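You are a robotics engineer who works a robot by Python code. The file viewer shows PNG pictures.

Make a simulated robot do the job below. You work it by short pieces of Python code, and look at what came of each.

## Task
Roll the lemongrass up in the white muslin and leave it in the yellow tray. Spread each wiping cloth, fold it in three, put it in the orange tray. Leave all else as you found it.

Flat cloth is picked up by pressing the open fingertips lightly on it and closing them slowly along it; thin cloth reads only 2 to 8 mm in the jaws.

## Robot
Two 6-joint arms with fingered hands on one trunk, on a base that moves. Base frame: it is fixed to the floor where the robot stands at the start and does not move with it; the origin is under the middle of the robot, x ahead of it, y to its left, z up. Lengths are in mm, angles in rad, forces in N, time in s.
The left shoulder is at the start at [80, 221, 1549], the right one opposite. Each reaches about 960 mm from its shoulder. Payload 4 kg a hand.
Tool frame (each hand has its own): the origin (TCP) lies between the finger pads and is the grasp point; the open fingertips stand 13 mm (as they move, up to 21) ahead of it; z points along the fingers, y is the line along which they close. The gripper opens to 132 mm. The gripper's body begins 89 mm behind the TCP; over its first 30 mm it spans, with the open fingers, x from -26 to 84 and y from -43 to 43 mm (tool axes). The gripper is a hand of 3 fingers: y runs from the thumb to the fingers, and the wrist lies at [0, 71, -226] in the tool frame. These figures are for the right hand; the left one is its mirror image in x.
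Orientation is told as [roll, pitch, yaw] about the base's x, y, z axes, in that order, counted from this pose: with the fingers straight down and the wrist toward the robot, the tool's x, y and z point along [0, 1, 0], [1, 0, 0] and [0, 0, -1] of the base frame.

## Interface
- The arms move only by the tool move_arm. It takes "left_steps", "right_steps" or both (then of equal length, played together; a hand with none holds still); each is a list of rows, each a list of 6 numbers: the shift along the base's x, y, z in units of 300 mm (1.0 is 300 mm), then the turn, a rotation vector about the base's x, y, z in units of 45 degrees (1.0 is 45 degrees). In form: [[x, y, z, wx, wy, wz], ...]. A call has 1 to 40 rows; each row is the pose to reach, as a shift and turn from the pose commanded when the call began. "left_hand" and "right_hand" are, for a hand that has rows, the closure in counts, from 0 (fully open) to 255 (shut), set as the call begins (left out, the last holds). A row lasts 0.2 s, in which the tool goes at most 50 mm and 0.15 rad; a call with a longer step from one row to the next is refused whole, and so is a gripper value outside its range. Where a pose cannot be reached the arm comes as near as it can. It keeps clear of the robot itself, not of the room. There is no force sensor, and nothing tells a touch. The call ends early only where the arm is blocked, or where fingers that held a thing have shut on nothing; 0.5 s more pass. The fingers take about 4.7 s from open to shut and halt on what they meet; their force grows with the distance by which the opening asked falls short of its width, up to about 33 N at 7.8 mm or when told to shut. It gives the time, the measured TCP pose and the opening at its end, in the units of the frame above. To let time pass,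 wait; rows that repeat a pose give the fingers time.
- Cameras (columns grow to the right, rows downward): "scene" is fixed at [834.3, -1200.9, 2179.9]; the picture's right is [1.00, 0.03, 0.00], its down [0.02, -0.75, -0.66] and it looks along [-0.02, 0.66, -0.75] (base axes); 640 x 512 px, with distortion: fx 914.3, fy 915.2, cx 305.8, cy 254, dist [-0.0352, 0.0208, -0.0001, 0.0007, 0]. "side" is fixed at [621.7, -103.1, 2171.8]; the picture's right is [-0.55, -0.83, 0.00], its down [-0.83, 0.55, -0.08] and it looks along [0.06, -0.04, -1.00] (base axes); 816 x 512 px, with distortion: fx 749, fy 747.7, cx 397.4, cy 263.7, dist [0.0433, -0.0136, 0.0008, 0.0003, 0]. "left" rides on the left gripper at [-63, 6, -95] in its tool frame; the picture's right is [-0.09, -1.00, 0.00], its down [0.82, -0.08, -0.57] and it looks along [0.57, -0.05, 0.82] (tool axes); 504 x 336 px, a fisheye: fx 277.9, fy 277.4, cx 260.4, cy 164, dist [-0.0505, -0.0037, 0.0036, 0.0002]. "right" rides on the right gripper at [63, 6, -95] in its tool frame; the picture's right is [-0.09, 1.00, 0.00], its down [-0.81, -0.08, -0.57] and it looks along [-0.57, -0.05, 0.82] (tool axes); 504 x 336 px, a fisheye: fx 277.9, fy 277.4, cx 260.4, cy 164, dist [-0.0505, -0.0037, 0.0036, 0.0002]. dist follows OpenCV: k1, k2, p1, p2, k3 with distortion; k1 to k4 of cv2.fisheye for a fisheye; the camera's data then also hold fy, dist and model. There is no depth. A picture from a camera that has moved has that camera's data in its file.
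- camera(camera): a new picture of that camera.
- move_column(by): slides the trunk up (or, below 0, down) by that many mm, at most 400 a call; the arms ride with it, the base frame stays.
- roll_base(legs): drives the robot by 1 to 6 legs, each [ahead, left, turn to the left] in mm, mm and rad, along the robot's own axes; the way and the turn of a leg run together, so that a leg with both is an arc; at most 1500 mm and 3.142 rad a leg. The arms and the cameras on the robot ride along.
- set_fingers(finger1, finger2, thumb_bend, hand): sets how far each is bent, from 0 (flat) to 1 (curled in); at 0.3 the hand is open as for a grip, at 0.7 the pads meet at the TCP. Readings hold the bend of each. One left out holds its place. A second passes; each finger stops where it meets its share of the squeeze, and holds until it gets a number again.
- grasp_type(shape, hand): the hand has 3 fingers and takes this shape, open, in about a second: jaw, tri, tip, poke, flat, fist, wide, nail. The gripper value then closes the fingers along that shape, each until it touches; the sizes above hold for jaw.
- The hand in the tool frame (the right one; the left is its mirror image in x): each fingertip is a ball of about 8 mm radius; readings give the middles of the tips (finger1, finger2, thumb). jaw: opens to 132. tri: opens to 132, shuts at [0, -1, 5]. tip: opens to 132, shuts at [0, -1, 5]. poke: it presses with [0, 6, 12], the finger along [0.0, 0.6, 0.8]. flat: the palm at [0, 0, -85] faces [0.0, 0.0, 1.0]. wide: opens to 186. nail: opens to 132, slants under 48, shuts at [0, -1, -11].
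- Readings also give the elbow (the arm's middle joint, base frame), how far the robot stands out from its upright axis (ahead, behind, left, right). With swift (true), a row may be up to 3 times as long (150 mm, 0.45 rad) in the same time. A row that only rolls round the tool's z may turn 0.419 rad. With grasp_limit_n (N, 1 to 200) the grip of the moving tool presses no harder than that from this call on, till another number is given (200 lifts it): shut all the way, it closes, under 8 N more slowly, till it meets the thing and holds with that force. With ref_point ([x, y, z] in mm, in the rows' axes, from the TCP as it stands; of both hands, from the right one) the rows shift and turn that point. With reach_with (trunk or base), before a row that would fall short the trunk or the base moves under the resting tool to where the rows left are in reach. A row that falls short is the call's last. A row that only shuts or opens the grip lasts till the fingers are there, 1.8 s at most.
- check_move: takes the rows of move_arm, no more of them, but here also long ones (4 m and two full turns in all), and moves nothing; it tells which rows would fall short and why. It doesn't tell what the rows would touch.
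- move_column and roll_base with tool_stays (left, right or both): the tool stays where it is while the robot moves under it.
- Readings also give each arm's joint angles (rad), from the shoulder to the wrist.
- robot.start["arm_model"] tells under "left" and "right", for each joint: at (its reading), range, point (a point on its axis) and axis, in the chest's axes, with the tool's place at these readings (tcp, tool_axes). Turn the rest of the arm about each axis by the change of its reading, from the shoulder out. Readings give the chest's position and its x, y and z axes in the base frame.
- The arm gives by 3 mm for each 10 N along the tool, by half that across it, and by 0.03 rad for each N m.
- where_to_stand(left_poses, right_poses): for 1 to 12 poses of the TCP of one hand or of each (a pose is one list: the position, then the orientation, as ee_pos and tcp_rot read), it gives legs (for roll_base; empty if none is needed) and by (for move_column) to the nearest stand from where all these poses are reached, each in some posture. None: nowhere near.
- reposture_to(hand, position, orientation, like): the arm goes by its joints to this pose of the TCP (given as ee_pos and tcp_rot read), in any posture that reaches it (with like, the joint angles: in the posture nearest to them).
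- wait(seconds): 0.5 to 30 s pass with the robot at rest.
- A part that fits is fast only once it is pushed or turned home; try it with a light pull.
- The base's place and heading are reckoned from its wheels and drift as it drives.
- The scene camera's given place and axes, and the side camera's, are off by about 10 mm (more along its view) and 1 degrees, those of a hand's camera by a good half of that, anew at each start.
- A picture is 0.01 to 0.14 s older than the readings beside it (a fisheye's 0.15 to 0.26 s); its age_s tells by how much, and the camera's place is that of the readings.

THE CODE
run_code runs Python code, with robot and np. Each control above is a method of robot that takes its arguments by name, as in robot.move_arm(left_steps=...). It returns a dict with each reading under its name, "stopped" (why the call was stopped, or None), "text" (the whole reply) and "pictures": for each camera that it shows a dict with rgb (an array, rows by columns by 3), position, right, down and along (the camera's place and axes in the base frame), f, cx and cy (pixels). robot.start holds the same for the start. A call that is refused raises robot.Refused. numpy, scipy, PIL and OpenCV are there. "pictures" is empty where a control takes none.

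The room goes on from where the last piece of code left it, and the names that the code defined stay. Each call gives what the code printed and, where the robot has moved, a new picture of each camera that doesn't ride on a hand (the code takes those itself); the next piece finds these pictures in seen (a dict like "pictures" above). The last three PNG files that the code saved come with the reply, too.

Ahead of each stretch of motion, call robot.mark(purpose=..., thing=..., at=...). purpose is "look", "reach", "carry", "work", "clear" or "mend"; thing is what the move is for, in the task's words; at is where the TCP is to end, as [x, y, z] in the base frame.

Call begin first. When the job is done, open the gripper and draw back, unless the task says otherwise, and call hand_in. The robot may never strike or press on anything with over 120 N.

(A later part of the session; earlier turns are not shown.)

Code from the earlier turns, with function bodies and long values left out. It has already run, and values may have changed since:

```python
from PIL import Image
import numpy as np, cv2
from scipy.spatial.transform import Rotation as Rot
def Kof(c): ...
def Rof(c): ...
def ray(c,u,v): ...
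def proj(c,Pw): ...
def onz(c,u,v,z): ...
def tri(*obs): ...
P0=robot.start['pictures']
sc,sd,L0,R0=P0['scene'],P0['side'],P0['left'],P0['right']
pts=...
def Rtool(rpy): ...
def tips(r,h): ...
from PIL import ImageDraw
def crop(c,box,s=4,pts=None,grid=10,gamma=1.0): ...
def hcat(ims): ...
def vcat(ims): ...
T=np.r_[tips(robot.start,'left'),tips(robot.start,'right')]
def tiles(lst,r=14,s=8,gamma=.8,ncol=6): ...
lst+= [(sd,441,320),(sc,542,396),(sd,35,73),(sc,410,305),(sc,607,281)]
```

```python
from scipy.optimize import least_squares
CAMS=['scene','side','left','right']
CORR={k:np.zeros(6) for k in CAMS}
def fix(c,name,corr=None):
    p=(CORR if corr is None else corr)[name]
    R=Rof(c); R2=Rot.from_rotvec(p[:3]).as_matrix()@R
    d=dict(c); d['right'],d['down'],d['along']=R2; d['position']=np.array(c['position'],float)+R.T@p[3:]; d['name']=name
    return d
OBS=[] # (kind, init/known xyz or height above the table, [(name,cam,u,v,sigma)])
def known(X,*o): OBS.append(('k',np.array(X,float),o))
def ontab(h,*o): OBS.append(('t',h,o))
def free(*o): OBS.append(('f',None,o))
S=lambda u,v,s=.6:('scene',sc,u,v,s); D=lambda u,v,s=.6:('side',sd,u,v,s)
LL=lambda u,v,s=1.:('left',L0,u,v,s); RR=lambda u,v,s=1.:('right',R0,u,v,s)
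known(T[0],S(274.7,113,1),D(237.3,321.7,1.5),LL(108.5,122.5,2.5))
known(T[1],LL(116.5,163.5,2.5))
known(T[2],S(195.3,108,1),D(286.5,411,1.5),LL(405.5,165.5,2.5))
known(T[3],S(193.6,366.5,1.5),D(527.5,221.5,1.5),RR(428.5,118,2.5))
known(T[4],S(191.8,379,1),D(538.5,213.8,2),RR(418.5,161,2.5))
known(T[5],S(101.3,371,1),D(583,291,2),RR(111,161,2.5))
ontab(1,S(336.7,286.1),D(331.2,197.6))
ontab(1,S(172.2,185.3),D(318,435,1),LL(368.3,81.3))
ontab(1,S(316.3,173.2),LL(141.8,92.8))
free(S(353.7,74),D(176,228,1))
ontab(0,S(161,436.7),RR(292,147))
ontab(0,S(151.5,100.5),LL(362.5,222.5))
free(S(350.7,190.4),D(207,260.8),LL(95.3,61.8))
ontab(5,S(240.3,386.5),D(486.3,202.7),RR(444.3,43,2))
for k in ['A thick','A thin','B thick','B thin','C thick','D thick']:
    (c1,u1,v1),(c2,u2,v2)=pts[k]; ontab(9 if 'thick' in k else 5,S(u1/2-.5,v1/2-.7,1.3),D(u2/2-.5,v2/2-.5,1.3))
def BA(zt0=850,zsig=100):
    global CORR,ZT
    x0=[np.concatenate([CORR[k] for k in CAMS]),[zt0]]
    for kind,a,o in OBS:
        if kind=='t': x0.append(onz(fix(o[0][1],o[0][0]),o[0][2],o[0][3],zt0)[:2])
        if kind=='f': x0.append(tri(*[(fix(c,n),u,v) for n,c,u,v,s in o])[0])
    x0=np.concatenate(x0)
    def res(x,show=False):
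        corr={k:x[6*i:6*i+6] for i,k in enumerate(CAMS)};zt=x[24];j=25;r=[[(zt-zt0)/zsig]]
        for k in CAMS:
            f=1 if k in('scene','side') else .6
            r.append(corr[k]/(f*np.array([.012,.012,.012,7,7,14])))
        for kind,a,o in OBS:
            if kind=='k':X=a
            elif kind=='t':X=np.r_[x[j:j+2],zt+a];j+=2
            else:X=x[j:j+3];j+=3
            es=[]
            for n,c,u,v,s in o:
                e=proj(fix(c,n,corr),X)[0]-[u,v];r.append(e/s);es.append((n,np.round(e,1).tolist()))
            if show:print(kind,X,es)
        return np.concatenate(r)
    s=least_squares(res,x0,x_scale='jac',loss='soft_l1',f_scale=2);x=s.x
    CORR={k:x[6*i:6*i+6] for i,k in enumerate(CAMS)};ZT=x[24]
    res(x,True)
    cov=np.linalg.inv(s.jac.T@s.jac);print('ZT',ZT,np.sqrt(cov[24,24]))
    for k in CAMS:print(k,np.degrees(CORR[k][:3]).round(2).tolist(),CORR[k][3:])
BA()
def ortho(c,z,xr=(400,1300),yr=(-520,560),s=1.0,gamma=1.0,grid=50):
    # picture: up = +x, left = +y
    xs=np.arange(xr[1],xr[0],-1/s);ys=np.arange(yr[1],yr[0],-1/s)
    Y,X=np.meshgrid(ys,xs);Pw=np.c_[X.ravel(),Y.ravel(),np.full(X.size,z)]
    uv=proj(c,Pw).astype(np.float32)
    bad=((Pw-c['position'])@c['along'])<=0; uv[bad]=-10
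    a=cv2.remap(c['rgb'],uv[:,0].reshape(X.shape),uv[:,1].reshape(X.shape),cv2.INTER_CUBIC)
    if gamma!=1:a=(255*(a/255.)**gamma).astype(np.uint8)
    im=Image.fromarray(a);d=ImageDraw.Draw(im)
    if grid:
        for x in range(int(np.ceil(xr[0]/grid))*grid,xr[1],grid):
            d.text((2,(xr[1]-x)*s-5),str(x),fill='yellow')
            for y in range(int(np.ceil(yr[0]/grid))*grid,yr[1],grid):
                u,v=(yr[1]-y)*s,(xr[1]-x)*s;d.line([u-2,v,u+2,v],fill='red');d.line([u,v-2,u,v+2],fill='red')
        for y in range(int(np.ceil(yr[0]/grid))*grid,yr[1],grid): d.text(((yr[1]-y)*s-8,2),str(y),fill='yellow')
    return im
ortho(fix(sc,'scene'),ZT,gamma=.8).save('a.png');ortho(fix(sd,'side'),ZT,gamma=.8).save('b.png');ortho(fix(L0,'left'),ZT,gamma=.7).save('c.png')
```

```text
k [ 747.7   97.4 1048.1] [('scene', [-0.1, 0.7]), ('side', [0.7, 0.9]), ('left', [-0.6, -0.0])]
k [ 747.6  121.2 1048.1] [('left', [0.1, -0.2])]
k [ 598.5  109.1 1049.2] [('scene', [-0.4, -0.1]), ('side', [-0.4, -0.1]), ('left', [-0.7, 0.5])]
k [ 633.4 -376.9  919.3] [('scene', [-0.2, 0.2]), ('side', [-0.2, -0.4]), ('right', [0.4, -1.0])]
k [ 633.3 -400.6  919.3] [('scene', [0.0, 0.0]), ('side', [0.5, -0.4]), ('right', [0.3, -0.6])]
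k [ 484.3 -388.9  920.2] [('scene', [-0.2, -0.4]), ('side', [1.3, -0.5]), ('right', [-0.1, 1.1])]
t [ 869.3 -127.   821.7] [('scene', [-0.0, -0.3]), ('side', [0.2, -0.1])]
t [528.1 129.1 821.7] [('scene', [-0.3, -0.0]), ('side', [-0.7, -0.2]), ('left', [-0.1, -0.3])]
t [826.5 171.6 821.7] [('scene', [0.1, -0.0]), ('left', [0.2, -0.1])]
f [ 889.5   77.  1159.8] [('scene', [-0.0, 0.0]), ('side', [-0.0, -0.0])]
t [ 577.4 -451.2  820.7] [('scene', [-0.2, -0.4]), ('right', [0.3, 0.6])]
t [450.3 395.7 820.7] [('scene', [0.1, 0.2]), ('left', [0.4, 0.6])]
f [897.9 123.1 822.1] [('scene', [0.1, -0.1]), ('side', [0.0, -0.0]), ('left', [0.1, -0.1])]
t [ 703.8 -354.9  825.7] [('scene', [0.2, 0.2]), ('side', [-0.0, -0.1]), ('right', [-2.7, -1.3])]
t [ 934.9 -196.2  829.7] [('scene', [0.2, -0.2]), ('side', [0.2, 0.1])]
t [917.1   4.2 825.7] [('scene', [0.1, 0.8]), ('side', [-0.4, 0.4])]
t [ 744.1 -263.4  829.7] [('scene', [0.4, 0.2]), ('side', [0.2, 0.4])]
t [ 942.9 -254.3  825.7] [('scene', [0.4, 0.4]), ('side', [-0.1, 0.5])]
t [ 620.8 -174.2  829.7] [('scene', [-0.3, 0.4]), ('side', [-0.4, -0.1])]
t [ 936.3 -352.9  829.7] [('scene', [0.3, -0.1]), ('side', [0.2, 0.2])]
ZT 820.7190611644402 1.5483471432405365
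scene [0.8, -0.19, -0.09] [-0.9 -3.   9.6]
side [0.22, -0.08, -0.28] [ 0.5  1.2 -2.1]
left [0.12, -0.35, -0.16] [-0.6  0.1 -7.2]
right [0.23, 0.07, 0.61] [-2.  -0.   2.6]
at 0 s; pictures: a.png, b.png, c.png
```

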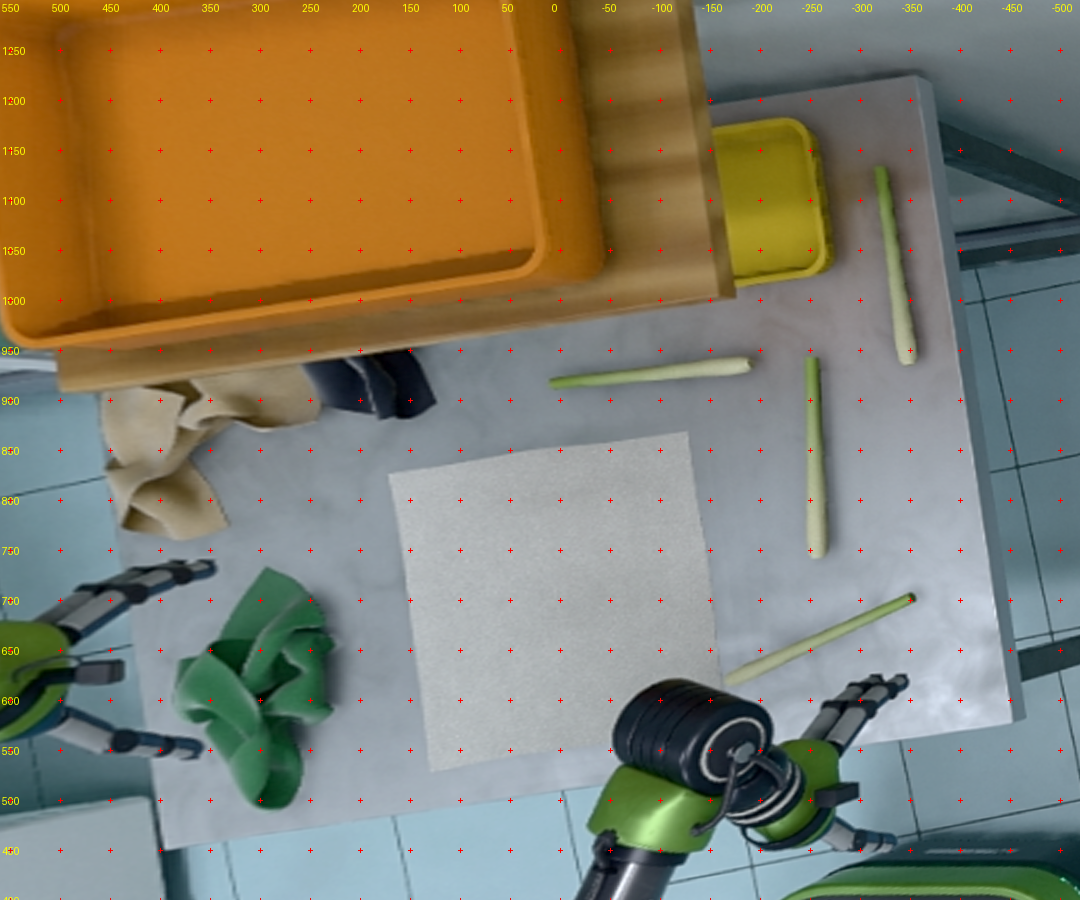

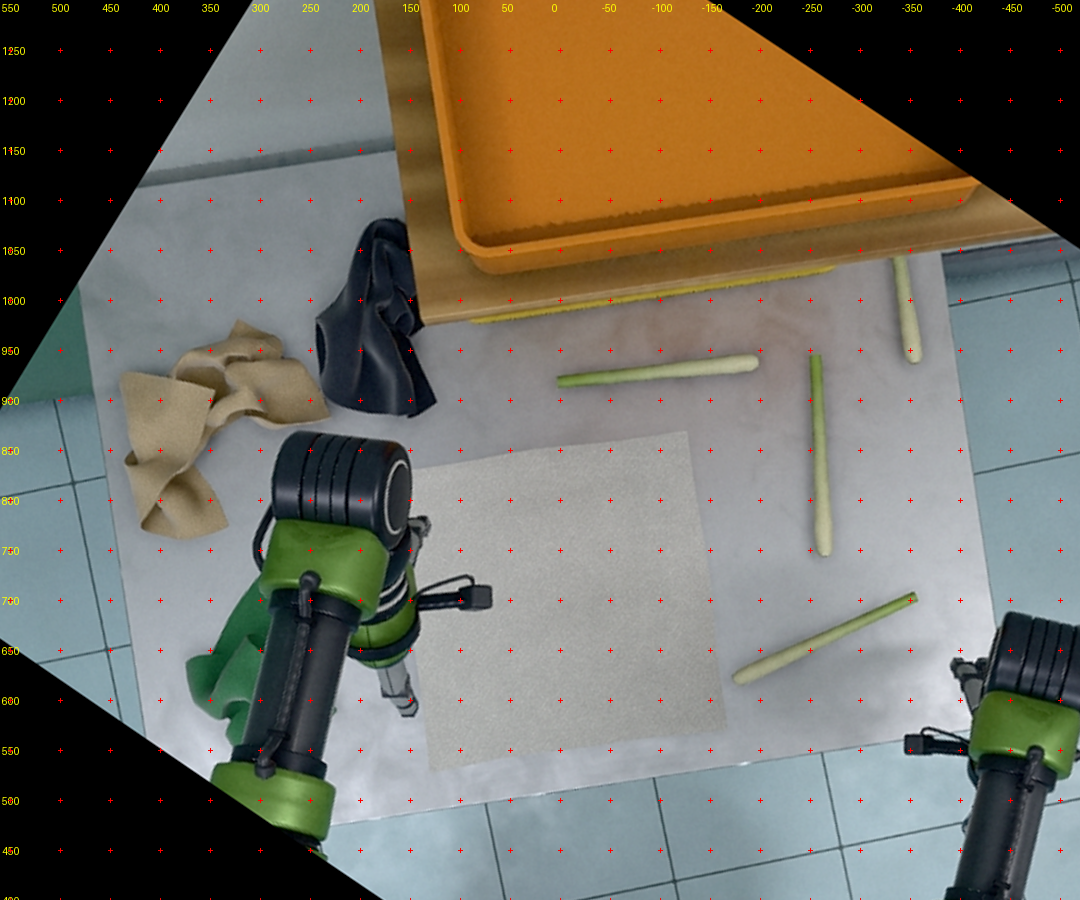

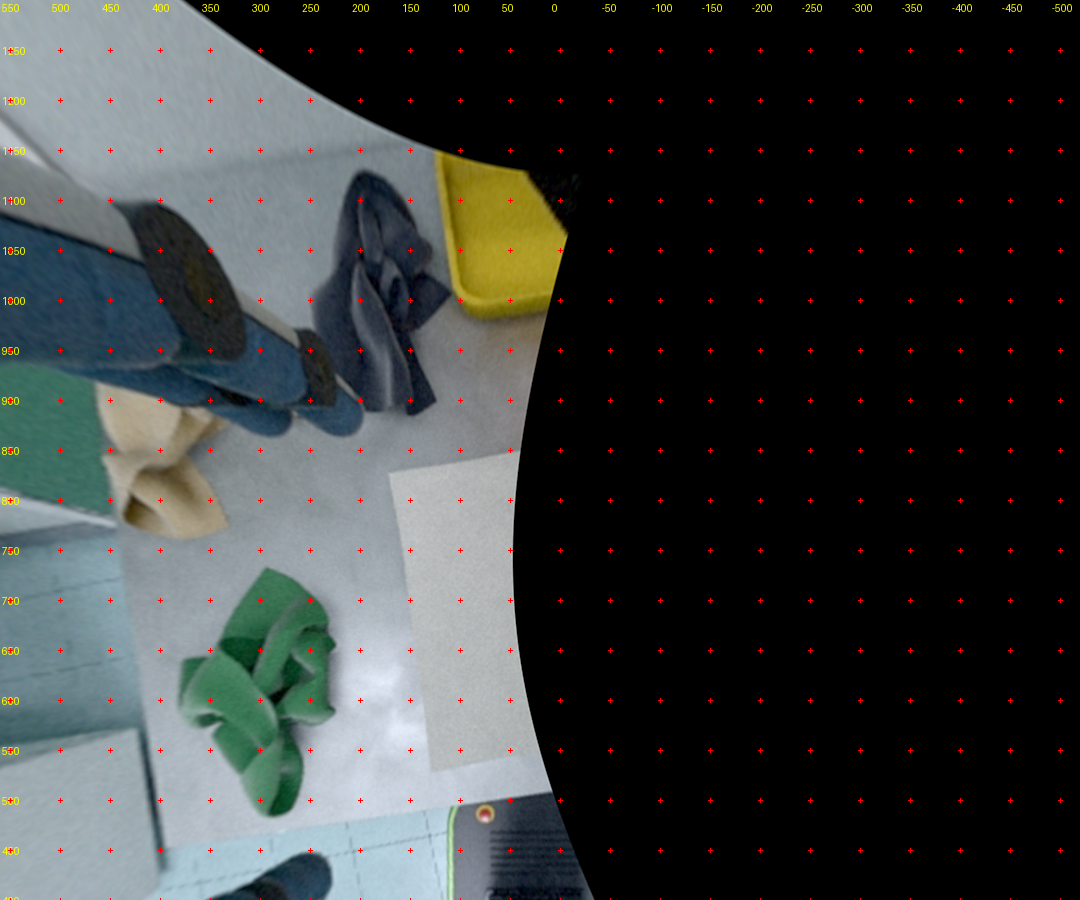

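```python
TH=np.radians(8.535); RT=Rot.from_euler('z',TH).as_matrix()
def W(u,v,z): return RT@np.array([u,v,z],float)   # table axes -> base
def U(p): return np.array(p,float)@RT            # base -> table axes
def orthoT(c,z,ur=(470,1200),vr=(-560,360),s=1.0,gamma=1.0,grid=50,marks=None):
    xs=np.arange(ur[1],ur[0],-1/s);ys=np.arange(vr[1],vr[0],-1/s)
    Y,X=np.meshgrid(ys,xs);Pw=np.c_[X.ravel(),Y.ravel(),np.full(X.size,z)]@RT.T
    uv=proj(c,Pw).astype(np.float32)
    bad=((Pw-c['position'])@c['along'])<=0; uv[bad]=-10
    a=cv2.remap(c['rgb'],uv[:,0].reshape(X.shape),uv[:,1].reshape(X.shape),cv2.INTER_CUBIC)
    if gamma!=1:a=(255*(a/255.)**gamma).astype(np.uint8)
    im=Image.fromarray(a);d=ImageDraw.Draw(im)
    if grid:
        for x in range(int(np.ceil(ur[0]/grid))*grid,ur[1],grid):
            d.text((2,(ur[1]-x)*s-5),str(x),fill='yellow')
            for y in range(int(np.ceil(vr[0]/grid))*grid,vr[1],grid):
                u,v=(vr[1]-y)*s,(ur[1]-x)*s;d.line([u-2,v,u+2,v],fill='red');d.line([u,v-2,u,v+2],fill='red')
        for y in range(int(np.ceil(vr[0]/grid))*grid,vr[1],grid): d.text(((vr[1]-y)*s-8,2),str(y),fill='yellow')
    if marks is not None:
        for m in marks:
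            u,v=(vr[1]-m[1])*s,(ur[1]-m[0])*s;d.ellipse([u-3,v-3,u+3,v+3],outline='cyan')
    return im
scf,sdf,L0f=fix(sc,'scene'),fix(sd,'side'),fix(L0,'left')
for k in ['tray fl','tray bl']:
    print(k,U(tri(*[(c,u/2-.5,v/2-.5) for c,(_,u,v) in zip((scf,sdf),pts[k])])[0]))
print('shelf',U(onz(scf,408.5,301,1160)),U(onz(scf,607.5,280,1160)),U(onz(scf,353.7,74,1160)),U(onz(sdf,34.3,73,1160)),U(onz(scf,408.8,308.3,1140)))
print('table',U(onz(scf,543.3,394.3,ZT)),U([577.4,-451.2,0]),U([450.3,395.7,0]))
print('muslin',U([869.3,-127,0]),U([528.1,129.1,0]),U([826.5,171.6,0]),U(onz(sdf,441,320.5,ZT)))
hcat([orthoT(scf,1220,(850,1220),(-620,0),1.2),orthoT(sdf,1220,(850,1220),(-620,0),1.2)]).save('a.png')
orthoT(scf,ZT+7,s=1.4,gamma=.8).save('b.png');orthoT(sdf,ZT+7,s=1.4,gamma=.8).save('c.png')
```

```text
tray fl [ 914.5 -106.  1218.8]
tray bl [1161.1 -104.7 1221.1]
shelf [ 887.6 -555.8 1160. ] [1176.5 -554.6 1160. ] [ 891.   -56.1 1160. ] [1180.8  -55.3 1160. ] [ 890.2 -553.8 1140. ]
table [1158.8 -533.   820.7] [ 504.  -531.9    0. ] [504.  324.5   0. ]
muslin [ 840.8 -254.6    0. ] [541.4  49.3   0. ] [842.8  47.    0. ] [ 541.5 -250.1  820.7]
at 0 s; pictures: a.png, b.png, c.png
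```

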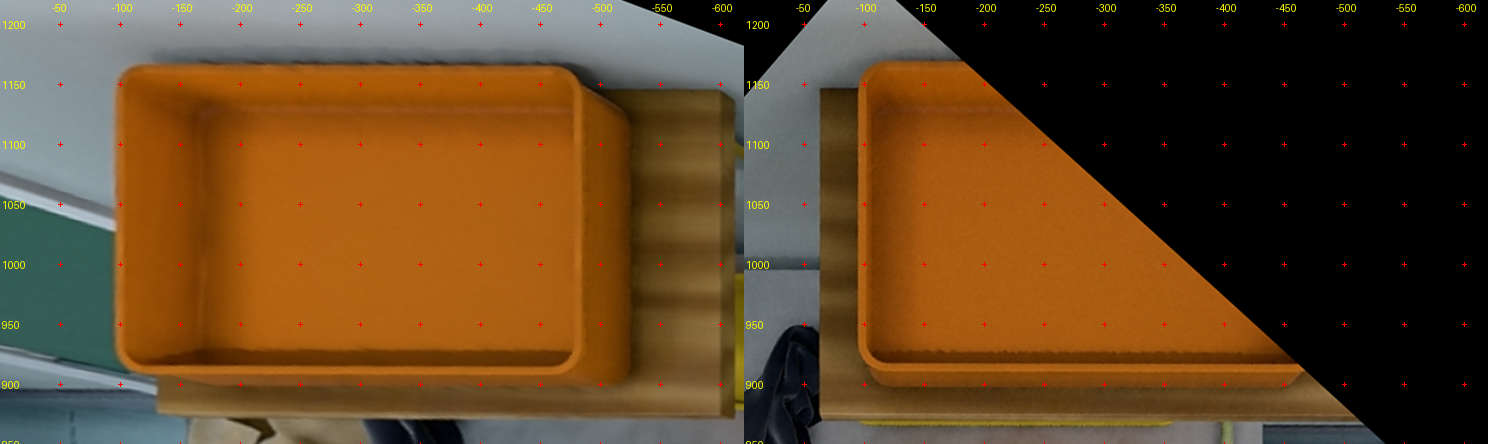

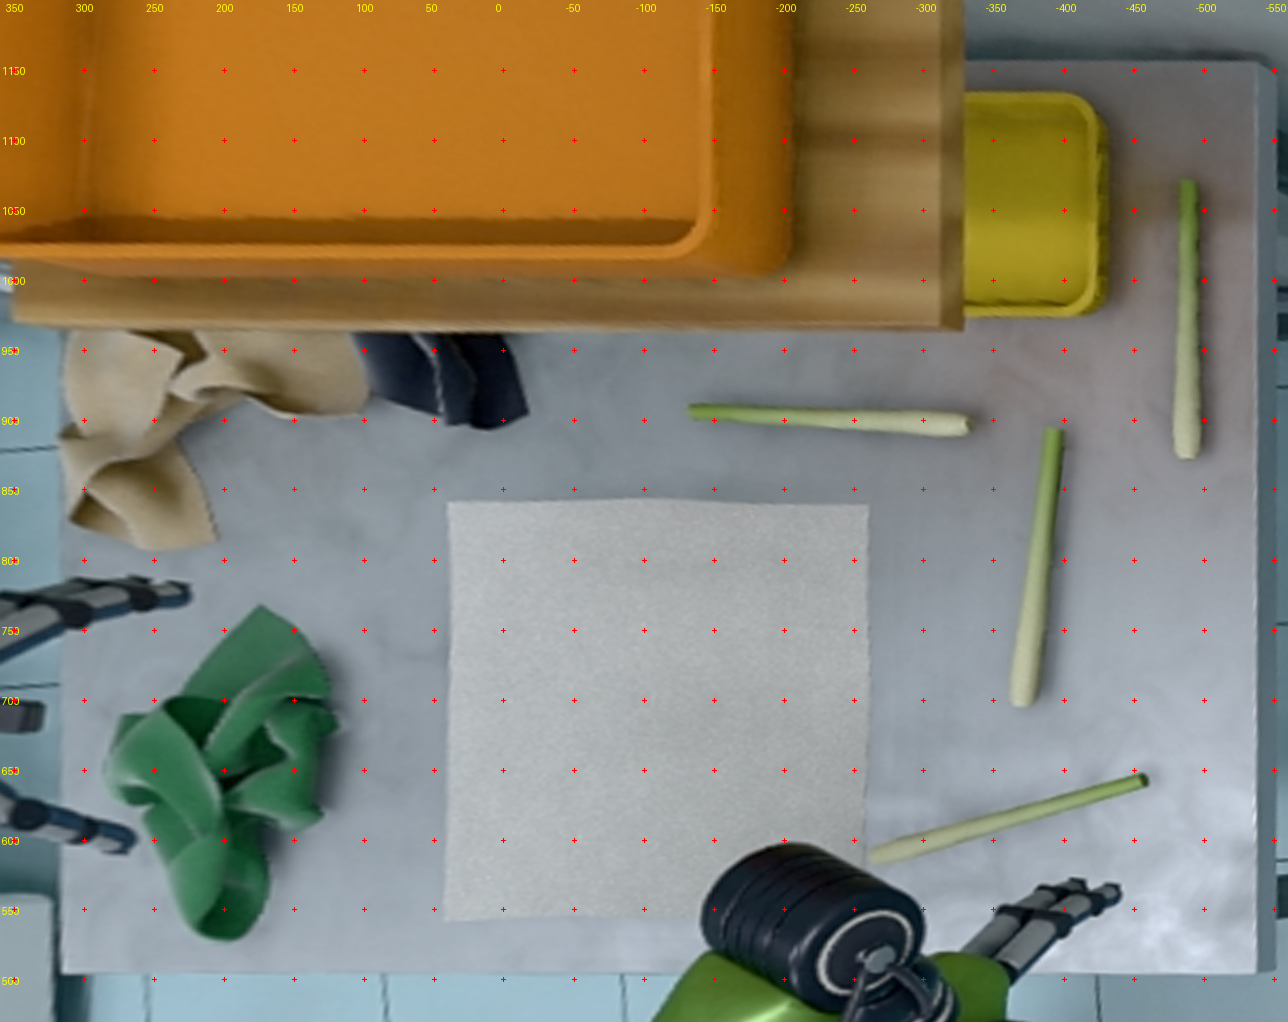

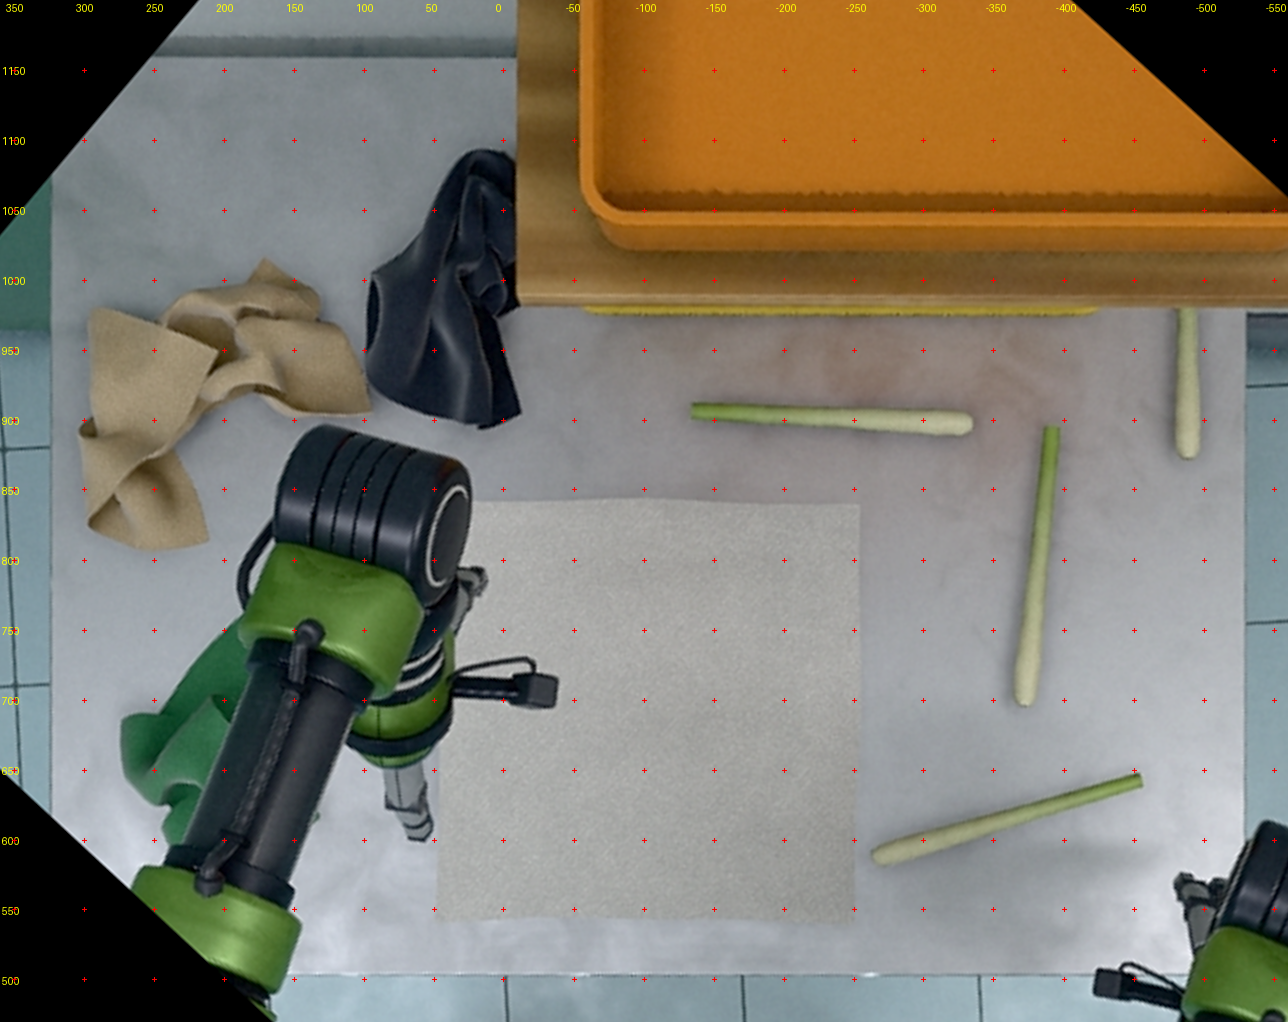

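```python
AM=robot.start['arm_model']
JI=[0,1,3,4,5,6]
def rodr(a,t):
    a=np.asarray(a,float);a=a/np.linalg.norm(a);K=np.array([[0,-a[2],a[1]],[a[2],0,-a[0]],[-a[1],a[0],0]])
    return np.eye(3)+np.sin(t)*K+(1-np.cos(t))*K@K
def chest_of(r):
    return np.array(r['chest position'],float),np.array(r['chest axes'],float).T
CH0=chest_of(robot.start)
def fk(h,q,ch=None,full=False):
    m=AM[h];cp,cR=CH0 if ch is None else ch
    R=cR.copy();t=cp.copy();ps=[];axs=[]
    for j in JI:
        p=np.array(m['point'][j]);a=np.array(m['axis'][j])
        ps.append(R@p+t);axs.append(R@a)
        Rj=rodr(a,q[j]-m['at'][j]);t=t+R@(p-Rj@p);R=R@Rj
    P=R@np.array(m['tcp'])+t;Rt=R@np.array(m['tool_axes']).T
    return (P,Rt,np.array(ps),np.array(axs)) if full else (P,Rt)
def ik(h,P,Rt,q0,ch=None,it=60):
    q=np.array(q0,float).copy();rg=np.array(AM[h]['range'])
    for i in range(it):
        p,R,ps,ax=fk(h,q,ch,True)
        e=np.r_[(P-p)/300,Rot.from_matrix(Rt@R.T).as_rotvec()]
        if np.linalg.norm(e)<3e-4:break
        J=np.c_[np.cross(ax,p-ps)/300,ax].T
        for _ in range(2):
            dq=J.T@np.linalg.solve(J@J.T+1e-3*np.eye(6),e)
            lim=((q[JI]<=rg[JI,0])&(dq<0))|((q[JI]>=rg[JI,1])&(dq>0))
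            if not lim.any():break
            J[:,lim]=0
        dq*=min(1,.4/max(1e-9,np.abs(dq).max()));q[JI]+=dq;q=np.clip(q,rg[:,0],rg[:,1])
        if np.abs(dq).max()<1e-5:break
    p,R=fk(h,q,ch)
    return q,np.linalg.norm(P-p),np.linalg.norm(Rot.from_matrix(Rt@R.T).as_rotvec())
RD=np.array([[0,1,0],[1,0,0],[0,0,-1.]]).T
def ori(yaw=0,pitch=0,roll=0):
    # table axes, degrees: first yaw about z; then lean: pitch>0 fingers point ahead (+u), roll>0 fingers point to the left (+v)
    return RT@Rot.from_rotvec(np.radians([roll,-pitch,0])).as_matrix()@Rot.from_euler('z',yaw,degrees=True).as_matrix()@RD
Q0={h:np.array(robot.start[h+'_joint angles']) for h in('left','right')}
for h in Q0: print(fk(h,Q0[h])[0],robot.start[h+'_ee_pos'])
def stand(u,v,z=1549,head=8.535):
    return W(u,v,z),Rot.from_euler('z',head,degrees=True).as_matrix()
def scan(h,ch,uv,z,pitch=0,roll=0):
    out=[]
    for sgn in(1,-1):
        q=Q0[h];ok=[]
        for yaw in range(0,200,10):
            q,ep,er=ik(h,W(*uv,z),ori(sgn*yaw,pitch,roll),q,ch)
            ok.append('#' if ep<1 and er<.01 else '.')
        out.append(''.join(ok))
    return out[1][::-1][:-1]+'|'+out[0][0]+'|'+out[0][1:]
for nm,ch in [('start',CH0),('low100',(CH0[0]-[0,0,100],CH0[1])),('u150',stand(150,-100)),('u150 low',stand(150,-100,1450))]:
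    print(nm)
    for uv in [(560,-250),(600,-100),(700,-250),(840,-250),(900,-250),(780,-380),(950,-488),(610,-350)]:
        print(uv,scan('right',ch,uv,830),scan('right',ch,uv,830,pitch=25))
```

```text
[ 669.4  110.4 1055.5] [673.9, 109.3, 1053.3]
[ 555.5 -388.   926.9] [558.9, -388.9, 924.3]
start
(560, -250) ..........#........|.|........#########.. ###################|#|###################
(600, -100) ...#####...........|.|..............##### ###################|.|.......############
(700, -250) ...................|.|................... ...................|.|...................
(840, -250) ...................|.|................... ...................|.|...................
(900, -250) ...................|.|................... ...................|.|...................
(780, -380) ...................|.|................... ...................|.|...................
(950, -488) ...................|.|................... ...................|.|...................
(610, -350) ....#..............|.|............#...... ###########........|.|..#################
low100
(560, -250) ..#################|#|#################.. .##################|#|#################..
(600, -100) ...############....|.|.......#........... ...################|#|###################
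(700, -250) .....#.............|.|.............#..... .............##....|.|....#############..
(840, -250) ...................|.|................... ...................|.|...................
(900, -250) ...................|.|................... ...................|.|...................
(780, -380) ...................|.|................... ...................|.|...................
(950, -488) ...................|.|................... ...................|.|...................
(610, -350) ...................|.|.....#............. ###################|#|################...
u150
(560, -250) ...################|#|##################. ###################|#|###################
(600, -100) .....##############|#|################### ###...#############|#|###################
(700, -250) ..............#....|.|................... ###################|#|###################
(840, -250) ...................|.|................... ......##...........|.|..............####.
(900, -250) ...................|.|................... ...................|.|...................
(780, -380) ......#............|.|...........#....... .##################|#|###################
(950, -488) ...................|.|................... ...................|.|...................
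(610, -350) .##################|#|#################.. ###################|#|###################
u150 low
(560, -250) ...###########.....|.|.......###########. ...################|#|###################
(600, -100) .....############..|.|........########### ......#############|#|###################
(700, -250) ...#############...|.|.....#############. ...################|#|##################.
(840, -250) .........#.........|.|...........#######. ...################|#|##################.
(900, -250) ...................|.|................... ...........#.......|.|.........#########.
(780, -380) .............#.....|.|....#.............. .##################|#|################...
(950, -488) ...................|.|................... ...................|.|...................
(610, -350) ..###########......|.|.....############.. .##################|#|#################..
at 0 s; pictures: none, as the robot has not moved
```

```python
def _n(a): a=np.asarray(a,float);return a/np.linalg.norm(a)
def pk1(a,p,q):
    p=p-a*(a@p);q=q-a*(a@q);return np.arctan2(a@np.cross(p,q),p@q)
def wrap(x): return (x+np.pi)%(2*np.pi)-np.pi
def ika(h,P,Rt,ch=None,qn=None):
    # returns (q, margin in rad to nearest limit, reach reserve in mm)
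    m=AM[h];cp,cR=CH0 if ch is None else ch
    pt=np.array(m['point']);ax=[_n(a) if any(a) else None for a in m['axis']];at=np.array(m['at']);rg=np.array(m['range'])
    T0=np.array(m['tool_axes']).T;wt=T0.T@(pt[5]-np.array(m['tcp']))
    Rc=cR.T@Rt;Wc=cR.T@(P-cp)+Rc@wt
    d0=pk1(ax[0],pt[5]-pt[0],Wc-pt[0]);R0=rodr(ax[0],d0)
    Wl=R0.T@(Wc-pt[0])+pt[0]
    a=pt[3]-pt[1];b=pt[5]-pt[3];l1=np.linalg.norm(a);l2=np.linalg.norm(b);Dd=np.linalg.norm(Wl-pt[1])
    c=np.clip((Dd**2-l1**2-l2**2)/(2*l1*l2),-1,1);d3=np.arccos(c)-pk1(ax[3],a,b)
    R3=rodr(ax[3],d3);d1=pk1(ax[1],a+R3@b,Wl-pt[1]);R03=R0@rodr(ax[1],d1)@R3
    Rw=R03.T@Rc@T0.T;a4,a5,a6=ax[4],ax[5],ax[6];t=Rw@a6;k=a4@a5
    al=(k*(a5@a6)-a4@t)/(k*k-1);be=(k*(a4@t)-a5@a6)/(k*k-1);cr=np.cross(a4,a5)
    g=np.sqrt(max(0,(1-al*al-be*be-2*al*be*k)/(cr@cr)));sol=[]
    for s in(1,-1):
        z=al*a4+be*a5+s*g*cr;d5=pk1(a5,a6,z);d4=pk1(a4,z,t)
        Rr=(rodr(a4,d4)@rodr(a5,d5)).T@Rw;d6=pk1(a6,a5,Rr@a5)
        q=wrap(at+np.array([d0,d1,0,d3,d4,d5,d6]))
        mg=np.minimum(q-rg[:,0],rg[:,1]-q)[JI].min()
        sol.append((q,mg,l1+l2-Dd))
    if qn is None: return min(sol,key=lambda s:s[0][5])
    return min(sol,key=lambda s:np.abs(s[0]-qn).sum())
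for h in Q0:
    p,R=fk(h,Q0[h]);print(np.round(ika(h,p,R)[0],3).tolist(),Q0[h].tolist())
def scan(h,ch,uv,z,pitch=0,roll=0):
    o=''
    for yaw in range(-180,181,10):
        q,mg,rs=ika(h,W(*uv,z),ori(yaw,pitch,roll),ch)
        c='r' if rs<3 else('#' if mg>.02 else '.')
        o+=('|'+c+'|') if yaw==0 else c
    return o
for nm,ch in [('u220',stand(220,-100)),('u220 1480',stand(220,-100,1480)),('u300',stand(300,-100)),('u300 1480',stand(300,-100,1480))]:
    print(nm)
    for uv in [(560,-250),(600,-100),(700,-250),(840,-250),(900,-250),(780,-380),(950,-488),(610,-350)]:
        print(uv,scan('right',ch,uv,830),scan('right',ch,uv,830,pitch=25),scan('right',ch,uv,980,pitch=0))
rail=np.array([W(540,v,z) for z in(100,200,300,500) for v in np.arange(-500,300,25)])
crop(sc,(0,250,640,512),2,proj(scf,rail),gamma=.7,grid=0).save('a.png')
```

```text
[-0.166, 1.071, 0.0, 0.25, 0.117, -2.008, 0.178] [-0.166, 1.07, 0.0, 0.251, 0.117, -2.009, 0.178]
[0.298, 0.604, 0.0, 0.754, -0.209, -2.021, -0.325] [0.298, 0.604, 0.0, 0.754, -0.209, -2.021, -0.325]
u220
(560, -250) #################.|.|....############## ##################|#|################## #..#########......|.|.........#########
(600, -100) ####.#############|#|################## ##################|#|################## ###..#########....|.|...........#######
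(700, -250) #.################|#|################## ##################|#|################## #.##########......|.|........##########
(840, -250) #.#####rrrrrrrrrrr|r|rrrrrrrrrrrr###### ##################|#|################## #.#############...|.|.....#############
(900, -250) rrrrrrrrrrrrrrrrrr|r|rrrrrrrrrrrrrrrrrr #.######rrrrrrrrrr|r|rrrrrrrrrrrrrr#### #.##########rrrrrr|r|rrrrrrrr##########
(780, -380) ###########rrrrrrr|r|rrrrrr##########.# ##################|#|################## ###########.......|.|.....###########.#
(950, -488) rrrrrrrrrrrrrrrrrr|r|rrrrrrrrrrrrrrrrrr rrrrrrrrrrrrrrrrrr|r|rrrrrrrrrrrrrrrrrr ####rrrrrrrrrrrrrr|r|rrrrrrrrrrr#####.#
(610, -350) ################..|.|.################# ##################|#|################.# .#########........|.|.......#########..
u220 1480
(560, -250) ##############....|.|.......########### ##################|#|################## #..########.......|.|..........########
(600, -100) ####.############.|.|........########## #####.############|#|################## ###..########.....|.|............######
(700, -250) #.#############...|.|.....############# ##################|#|################## #.#########.......|.|.........#########
(840, -250) #.##########rrrrrr|r|rrrrrrr########### #.################|#|################## ..##########......|.|.......##########.
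(900, -250) #.#####rrrrrrrrrrr|r|rrrrrrrrrrrr###### #.################|#|################## ..#############rrr|r|rrrr#############.
(780, -380) ##################|#|################.# ##################|#|################.# .#########........|.|.......#########..
(950, -488) rrrrrrrrrrrrrrrrrr|r|rrrrrrrrrrrrrrrrrr ###rrrrrrrrrrrrrrr|r|rrrrrrrrr######### #######rrrrrrrrrrr|r|rrrrrrrr#######..#
(610, -350) ############......|.|.....###########.# ##################|#|################.# .########.........|.|........########..
u300
(560, -250) ##.###############|.|....############## ##################|#|################## ##.#########......|.|..........########
(600, -100) ##################|#|##....############ #######.##########|#|################## ####..#########...|.|............######
(700, -250) #.################|.|..################ ##################|#|################## #.##########......|.|.........#########
(840, -250) #.#############rrr|r|rrrrr############# ##################|#|################## #.###########.....|.|.......###########
(900, -250) #.#######rrrrrrrrr|r|rrrrrrrrrr######## ##################|#|################## #.############....|.|......############
(780, -380) ##################|#|################.# ##################|#|################## ##########........|.|......##########.#
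(950, -488) rrrrrrrrrrrrrrrrrr|r|rrrrrrrrrrrrrrrrrr ####rrrrrrrrrrrrrr|r|rrrrrrr########### ##########rrrrrrrr|r|rrrrr##########..#
(610, -350) ###############...|.|.###############.# ##################|#|################## ##########........|.|.......#########.#
u300 1480
(560, -250) ##.############...|.|........########## ##################|#|################## ##.########.......|.|...........#######
(600, -100) ####.############.|.|..........######## ##################|#|####....########## ####..########....|.|.............#####
(700, -250) #.############....|.|......############ ##.###############|#|################## #.########........|.|..........########
(840, -250) #.###############.|.|...############### #.################|#|################## #.#########.......|.|.........#########
(900, -250) #.############rrrr|r|rrrrr############# #.################|#|################## ..##########......|.|........#########.
(780, -380) #############.....|.|....############.# ##################|#|################## #########.........|.|.......#########.#
(950, -488) ######rrrrrrrrrrrr|r|rrrrrrrrr######.## ##################|#|################## ############..rrrr|r|r..############..#
(610, -350) ############......|.|.....###########.# ##################|#|################## ########..........|.|........########.#
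at 0 s; pictures: a.png
```

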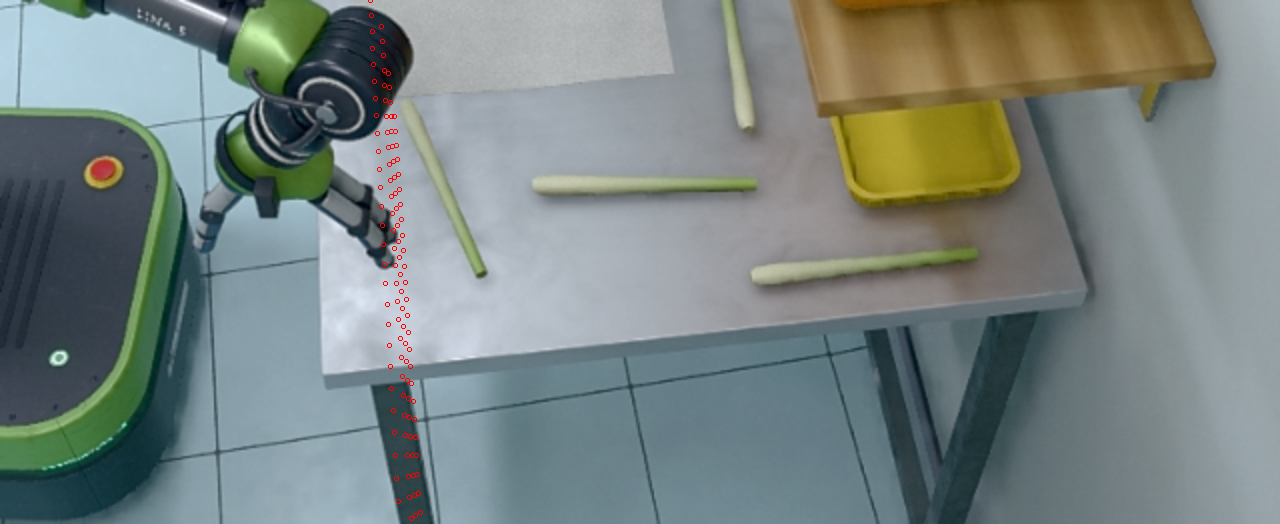

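```python
X,e=tri((scf,29.3,428.3),(sdf,510.5,468));print('led',X,e)
X2,e=tri((scf,51,335),(L0f,403,50));print('estop',X2,e)
for p in [(430,468),(460,447),(490,430)]: print(onz(sdf,*p,X[2]))
print('column foot',onz(L0f,455,8,X[2]),onz(L0f,447,62,X[2]))
def best(h,ch,uv,z,yaw,maxlean=30,mode='any'):
    for lean in range(0,maxlean+1,5):
        for a in (range(0,360,45) if lean else [0]):
            p,r=lean*np.cos(np.radians(a)),lean*np.sin(np.radians(a))
            q,mg,rs=ika(h,W(*uv,z),ori(yaw,p,r),ch)
            if mg>.03 and rs>8: return lean
    return 99
req={'C16':((612,-345),16),'B85':((783,-380),85),'D90':((958,-488),90),'A177':((901,-247),177),'pl0':((610,-102),0),'pl180':((660,-102),180),'edge':((555,-200),180),'far':((830,-200),180)}
for su in(260,300,340):
  for sv in(-100,-160,-220):
    for sz in(1585,1549,1490,1440):
        ch=stand(su,sv,sz);print(su,sv,sz,{k:best('right',ch,uv,833,y) for k,(uv,y) in req.items()},'L',best('left',ch,(555,0),833,180),best('left',ch,(830,0),833,180))
```

```text
led [ 153.5 -130.4  257.6] [2.2, 2.2]
estop [158.2 132.6 265.2] [2.1, 2.1]
[263.4  36.7 257.6]
[264.2 -54.9 257.6]
[ 256.8 -141.3  257.6]
column foot [ -49.2 -111.1  257.6] [-65.9 121.7 257.6]
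260 -100 1585 {'C16': 0, 'B85': 0, 'D90': 99, 'A177': 15, 'pl0': 0, 'pl180': 0, 'edge': 0, 'far': 0} L 0 0
260 -100 1549 {'C16': 5, 'B85': 0, 'D90': 99, 'A177': 0, 'pl0': 0, 'pl180': 0, 'edge': 0, 'far': 0} L 0 0
260 -100 1490 {'C16': 15, 'B85': 0, 'D90': 20, 'A177': 0, 'pl0': 10, 'pl180': 0, 'edge': 0, 'far': 0} L 0 0
260 -100 1440 {'C16': 25, 'B85': 0, 'D90': 10, 'A177': 0, 'pl0': 20, 'pl180': 0, 'edge': 0, 'far': 0} L 0 0
260 -160 1585 {'C16': 0, 'B85': 0, 'D90': 99, 'A177': 99, 'pl0': 0, 'pl180': 0, 'edge': 0, 'far': 0} L 0 0
260 -160 1549 {'C16': 5, 'B85': 0, 'D90': 99, 'A177': 0, 'pl0': 0, 'pl180': 0, 'edge': 0, 'far': 0} L 0 0
260 -160 1490 {'C16': 20, 'B85': 0, 'D90': 20, 'A177': 0, 'pl0': 5, 'pl180': 0, 'edge': 0, 'far': 0} L 0 0
260 -160 1440 {'C16': 25, 'B85': 0, 'D90': 10, 'A177': 0, 'pl0': 15, 'pl180': 0, 'edge': 0, 'far': 0} L 0 0
260 -220 1585 {'C16': 0, 'B85': 0, 'D90': 99, 'A177': 99, 'pl0': 5, 'pl180': 0, 'edge': 0, 'far': 5} L 5 5
260 -220 1549 {'C16': 5, 'B85': 0, 'D90': 99, 'A177': 10, 'pl0': 0, 'pl180': 0, 'edge': 0, 'far': 0} L 5 10
260 -220 1490 {'C16': 20, 'B85': 0, 'D90': 20, 'A177': 0, 'pl0': 0, 'pl180': 0, 'edge': 0, 'far': 0} L 5 15
260 -220 1440 {'C16': 25, 'B85': 0, 'D90': 10, 'A177': 0, 'pl0': 10, 'pl180': 0, 'edge': 0, 'far': 0} L 5 15
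300 -100 1585 {'C16': 0, 'B85': 0, 'D90': 99, 'A177': 0, 'pl0': 0, 'pl180': 0, 'edge': 0, 'far': 0} L 0 0
300 -100 1549 {'C16': 5, 'B85': 0, 'D90': 30, 'A177': 0, 'pl0': 0, 'pl180': 0, 'edge': 0, 'far': 0} L 0 0
300 -100 1490 {'C16': 15, 'B85': 0, 'D90': 10, 'A177': 0, 'pl0': 10, 'pl180': 0, 'edge': 0, 'far': 0} L 0 0
300 -100 1440 {'C16': 20, 'B85': 0, 'D90': 0, 'A177': 0, 'pl0': 20, 'pl180': 0, 'edge': 0, 'far': 0} L 0 0
300 -160 1585 {'C16': 0, 'B85': 0, 'D90': 99, 'A177': 0, 'pl0': 0, 'pl180': 0, 'edge': 0, 'far': 0} L 0 0
300 -160 1549 {'C16': 5, 'B85': 0, 'D90': 25, 'A177': 0, 'pl0': 0, 'pl180': 0, 'edge': 0, 'far': 0} L 0 0
300 -160 1490 {'C16': 15, 'B85': 0, 'D90': 5, 'A177': 0, 'pl0': 5, 'pl180': 0, 'edge': 0, 'far': 0} L 0 0
300 -160 1440 {'C16': 25, 'B85': 0, 'D90': 0, 'A177': 0, 'pl0': 15, 'pl180': 0, 'edge': 0, 'far': 0} L 0 0
300 -220 1585 {'C16': 0, 'B85': 0, 'D90': 99, 'A177': 10, 'pl0': 0, 'pl180': 0, 'edge': 0, 'far': 0} L 5 5
300 -220 1549 {'C16': 5, 'B85': 0, 'D90': 25, 'A177': 0, 'pl0': 0, 'pl180': 0, 'edge': 0, 'far': 0} L 5 10
300 -220 1490 {'C16': 20, 'B85': 0, 'D90': 5, 'A177': 0, 'pl0': 0, 'pl180': 0, 'edge': 0, 'far': 0} L 5 15
300 -220 1440 {'C16': 25, 'B85': 0, 'D90': 0, 'A177': 0, 'pl0': 10, 'pl180': 0, 'edge': 0, 'far': 0} L 5 15
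340 -100 1585 {'C16': 0, 'B85': 0, 'D90': 30, 'A177': 0, 'pl0': 0, 'pl180': 0, 'edge': 0, 'far': 0} L 0 0
340 -100 1549 {'C16': 5, 'B85': 0, 'D90': 15, 'A177': 0, 'pl0': 0, 'pl180': 0, 'edge': 0, 'far': 0} L 0 0
340 -100 1490 {'C16': 15, 'B85': 0, 'D90': 0, 'A177': 0, 'pl0': 10, 'pl180': 0, 'edge': 0, 'far': 0} L 0 0
340 -100 1440 {'C16': 20, 'B85': 0, 'D90': 0, 'A177': 0, 'pl0': 15, 'pl180': 0, 'edge': 0, 'far': 0} L 0 0
340 -160 1585 {'C16': 0, 'B85': 0, 'D90': 25, 'A177': 0, 'pl0': 0, 'pl180': 0, 'edge': 0, 'far': 0} L 0 0
340 -160 1549 {'C16': 5, 'B85': 0, 'D90': 10, 'A177': 0, 'pl0': 0, 'pl180': 0, 'edge': 0, 'far': 0} L 0 0
340 -160 1490 {'C16': 15, 'B85': 0, 'D90': 0, 'A177': 0, 'pl0': 5, 'pl180': 0, 'edge': 0, 'far': 0} L 0 0
340 -160 1440 {'C16': 20, 'B85': 0, 'D90': 0, 'A177': 0, 'pl0': 10, 'pl180': 0, 'edge': 0, 'far': 0} L 0 0
340 -220 1585 {'C16': 0, 'B85': 0, 'D90': 25, 'A177': 0, 'pl0': 0, 'pl180': 0, 'edge': 0, 'far': 0} L 5 5
340 -220 1549 {'C16': 5, 'B85': 0, 'D90': 10, 'A177': 0, 'pl0': 0, 'pl180': 0, 'edge': 0, 'far': 0} L 5 10
340 -220 1490 {'C16': 15, 'B85': 0, 'D90': 0, 'A177': 0, 'pl0': 0, 'pl180': 0, 'edge': 0, 'far': 0} L 5 10
340 -220 1440 {'C16': 25, 'B85': 0, 'D90': 0, 'A177': 0, 'pl0': 10, 'pl180': 0, 'edge': 0, 'far': 0} L 5 15
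at 0 s; pictures: none, as the robot has not moved
```

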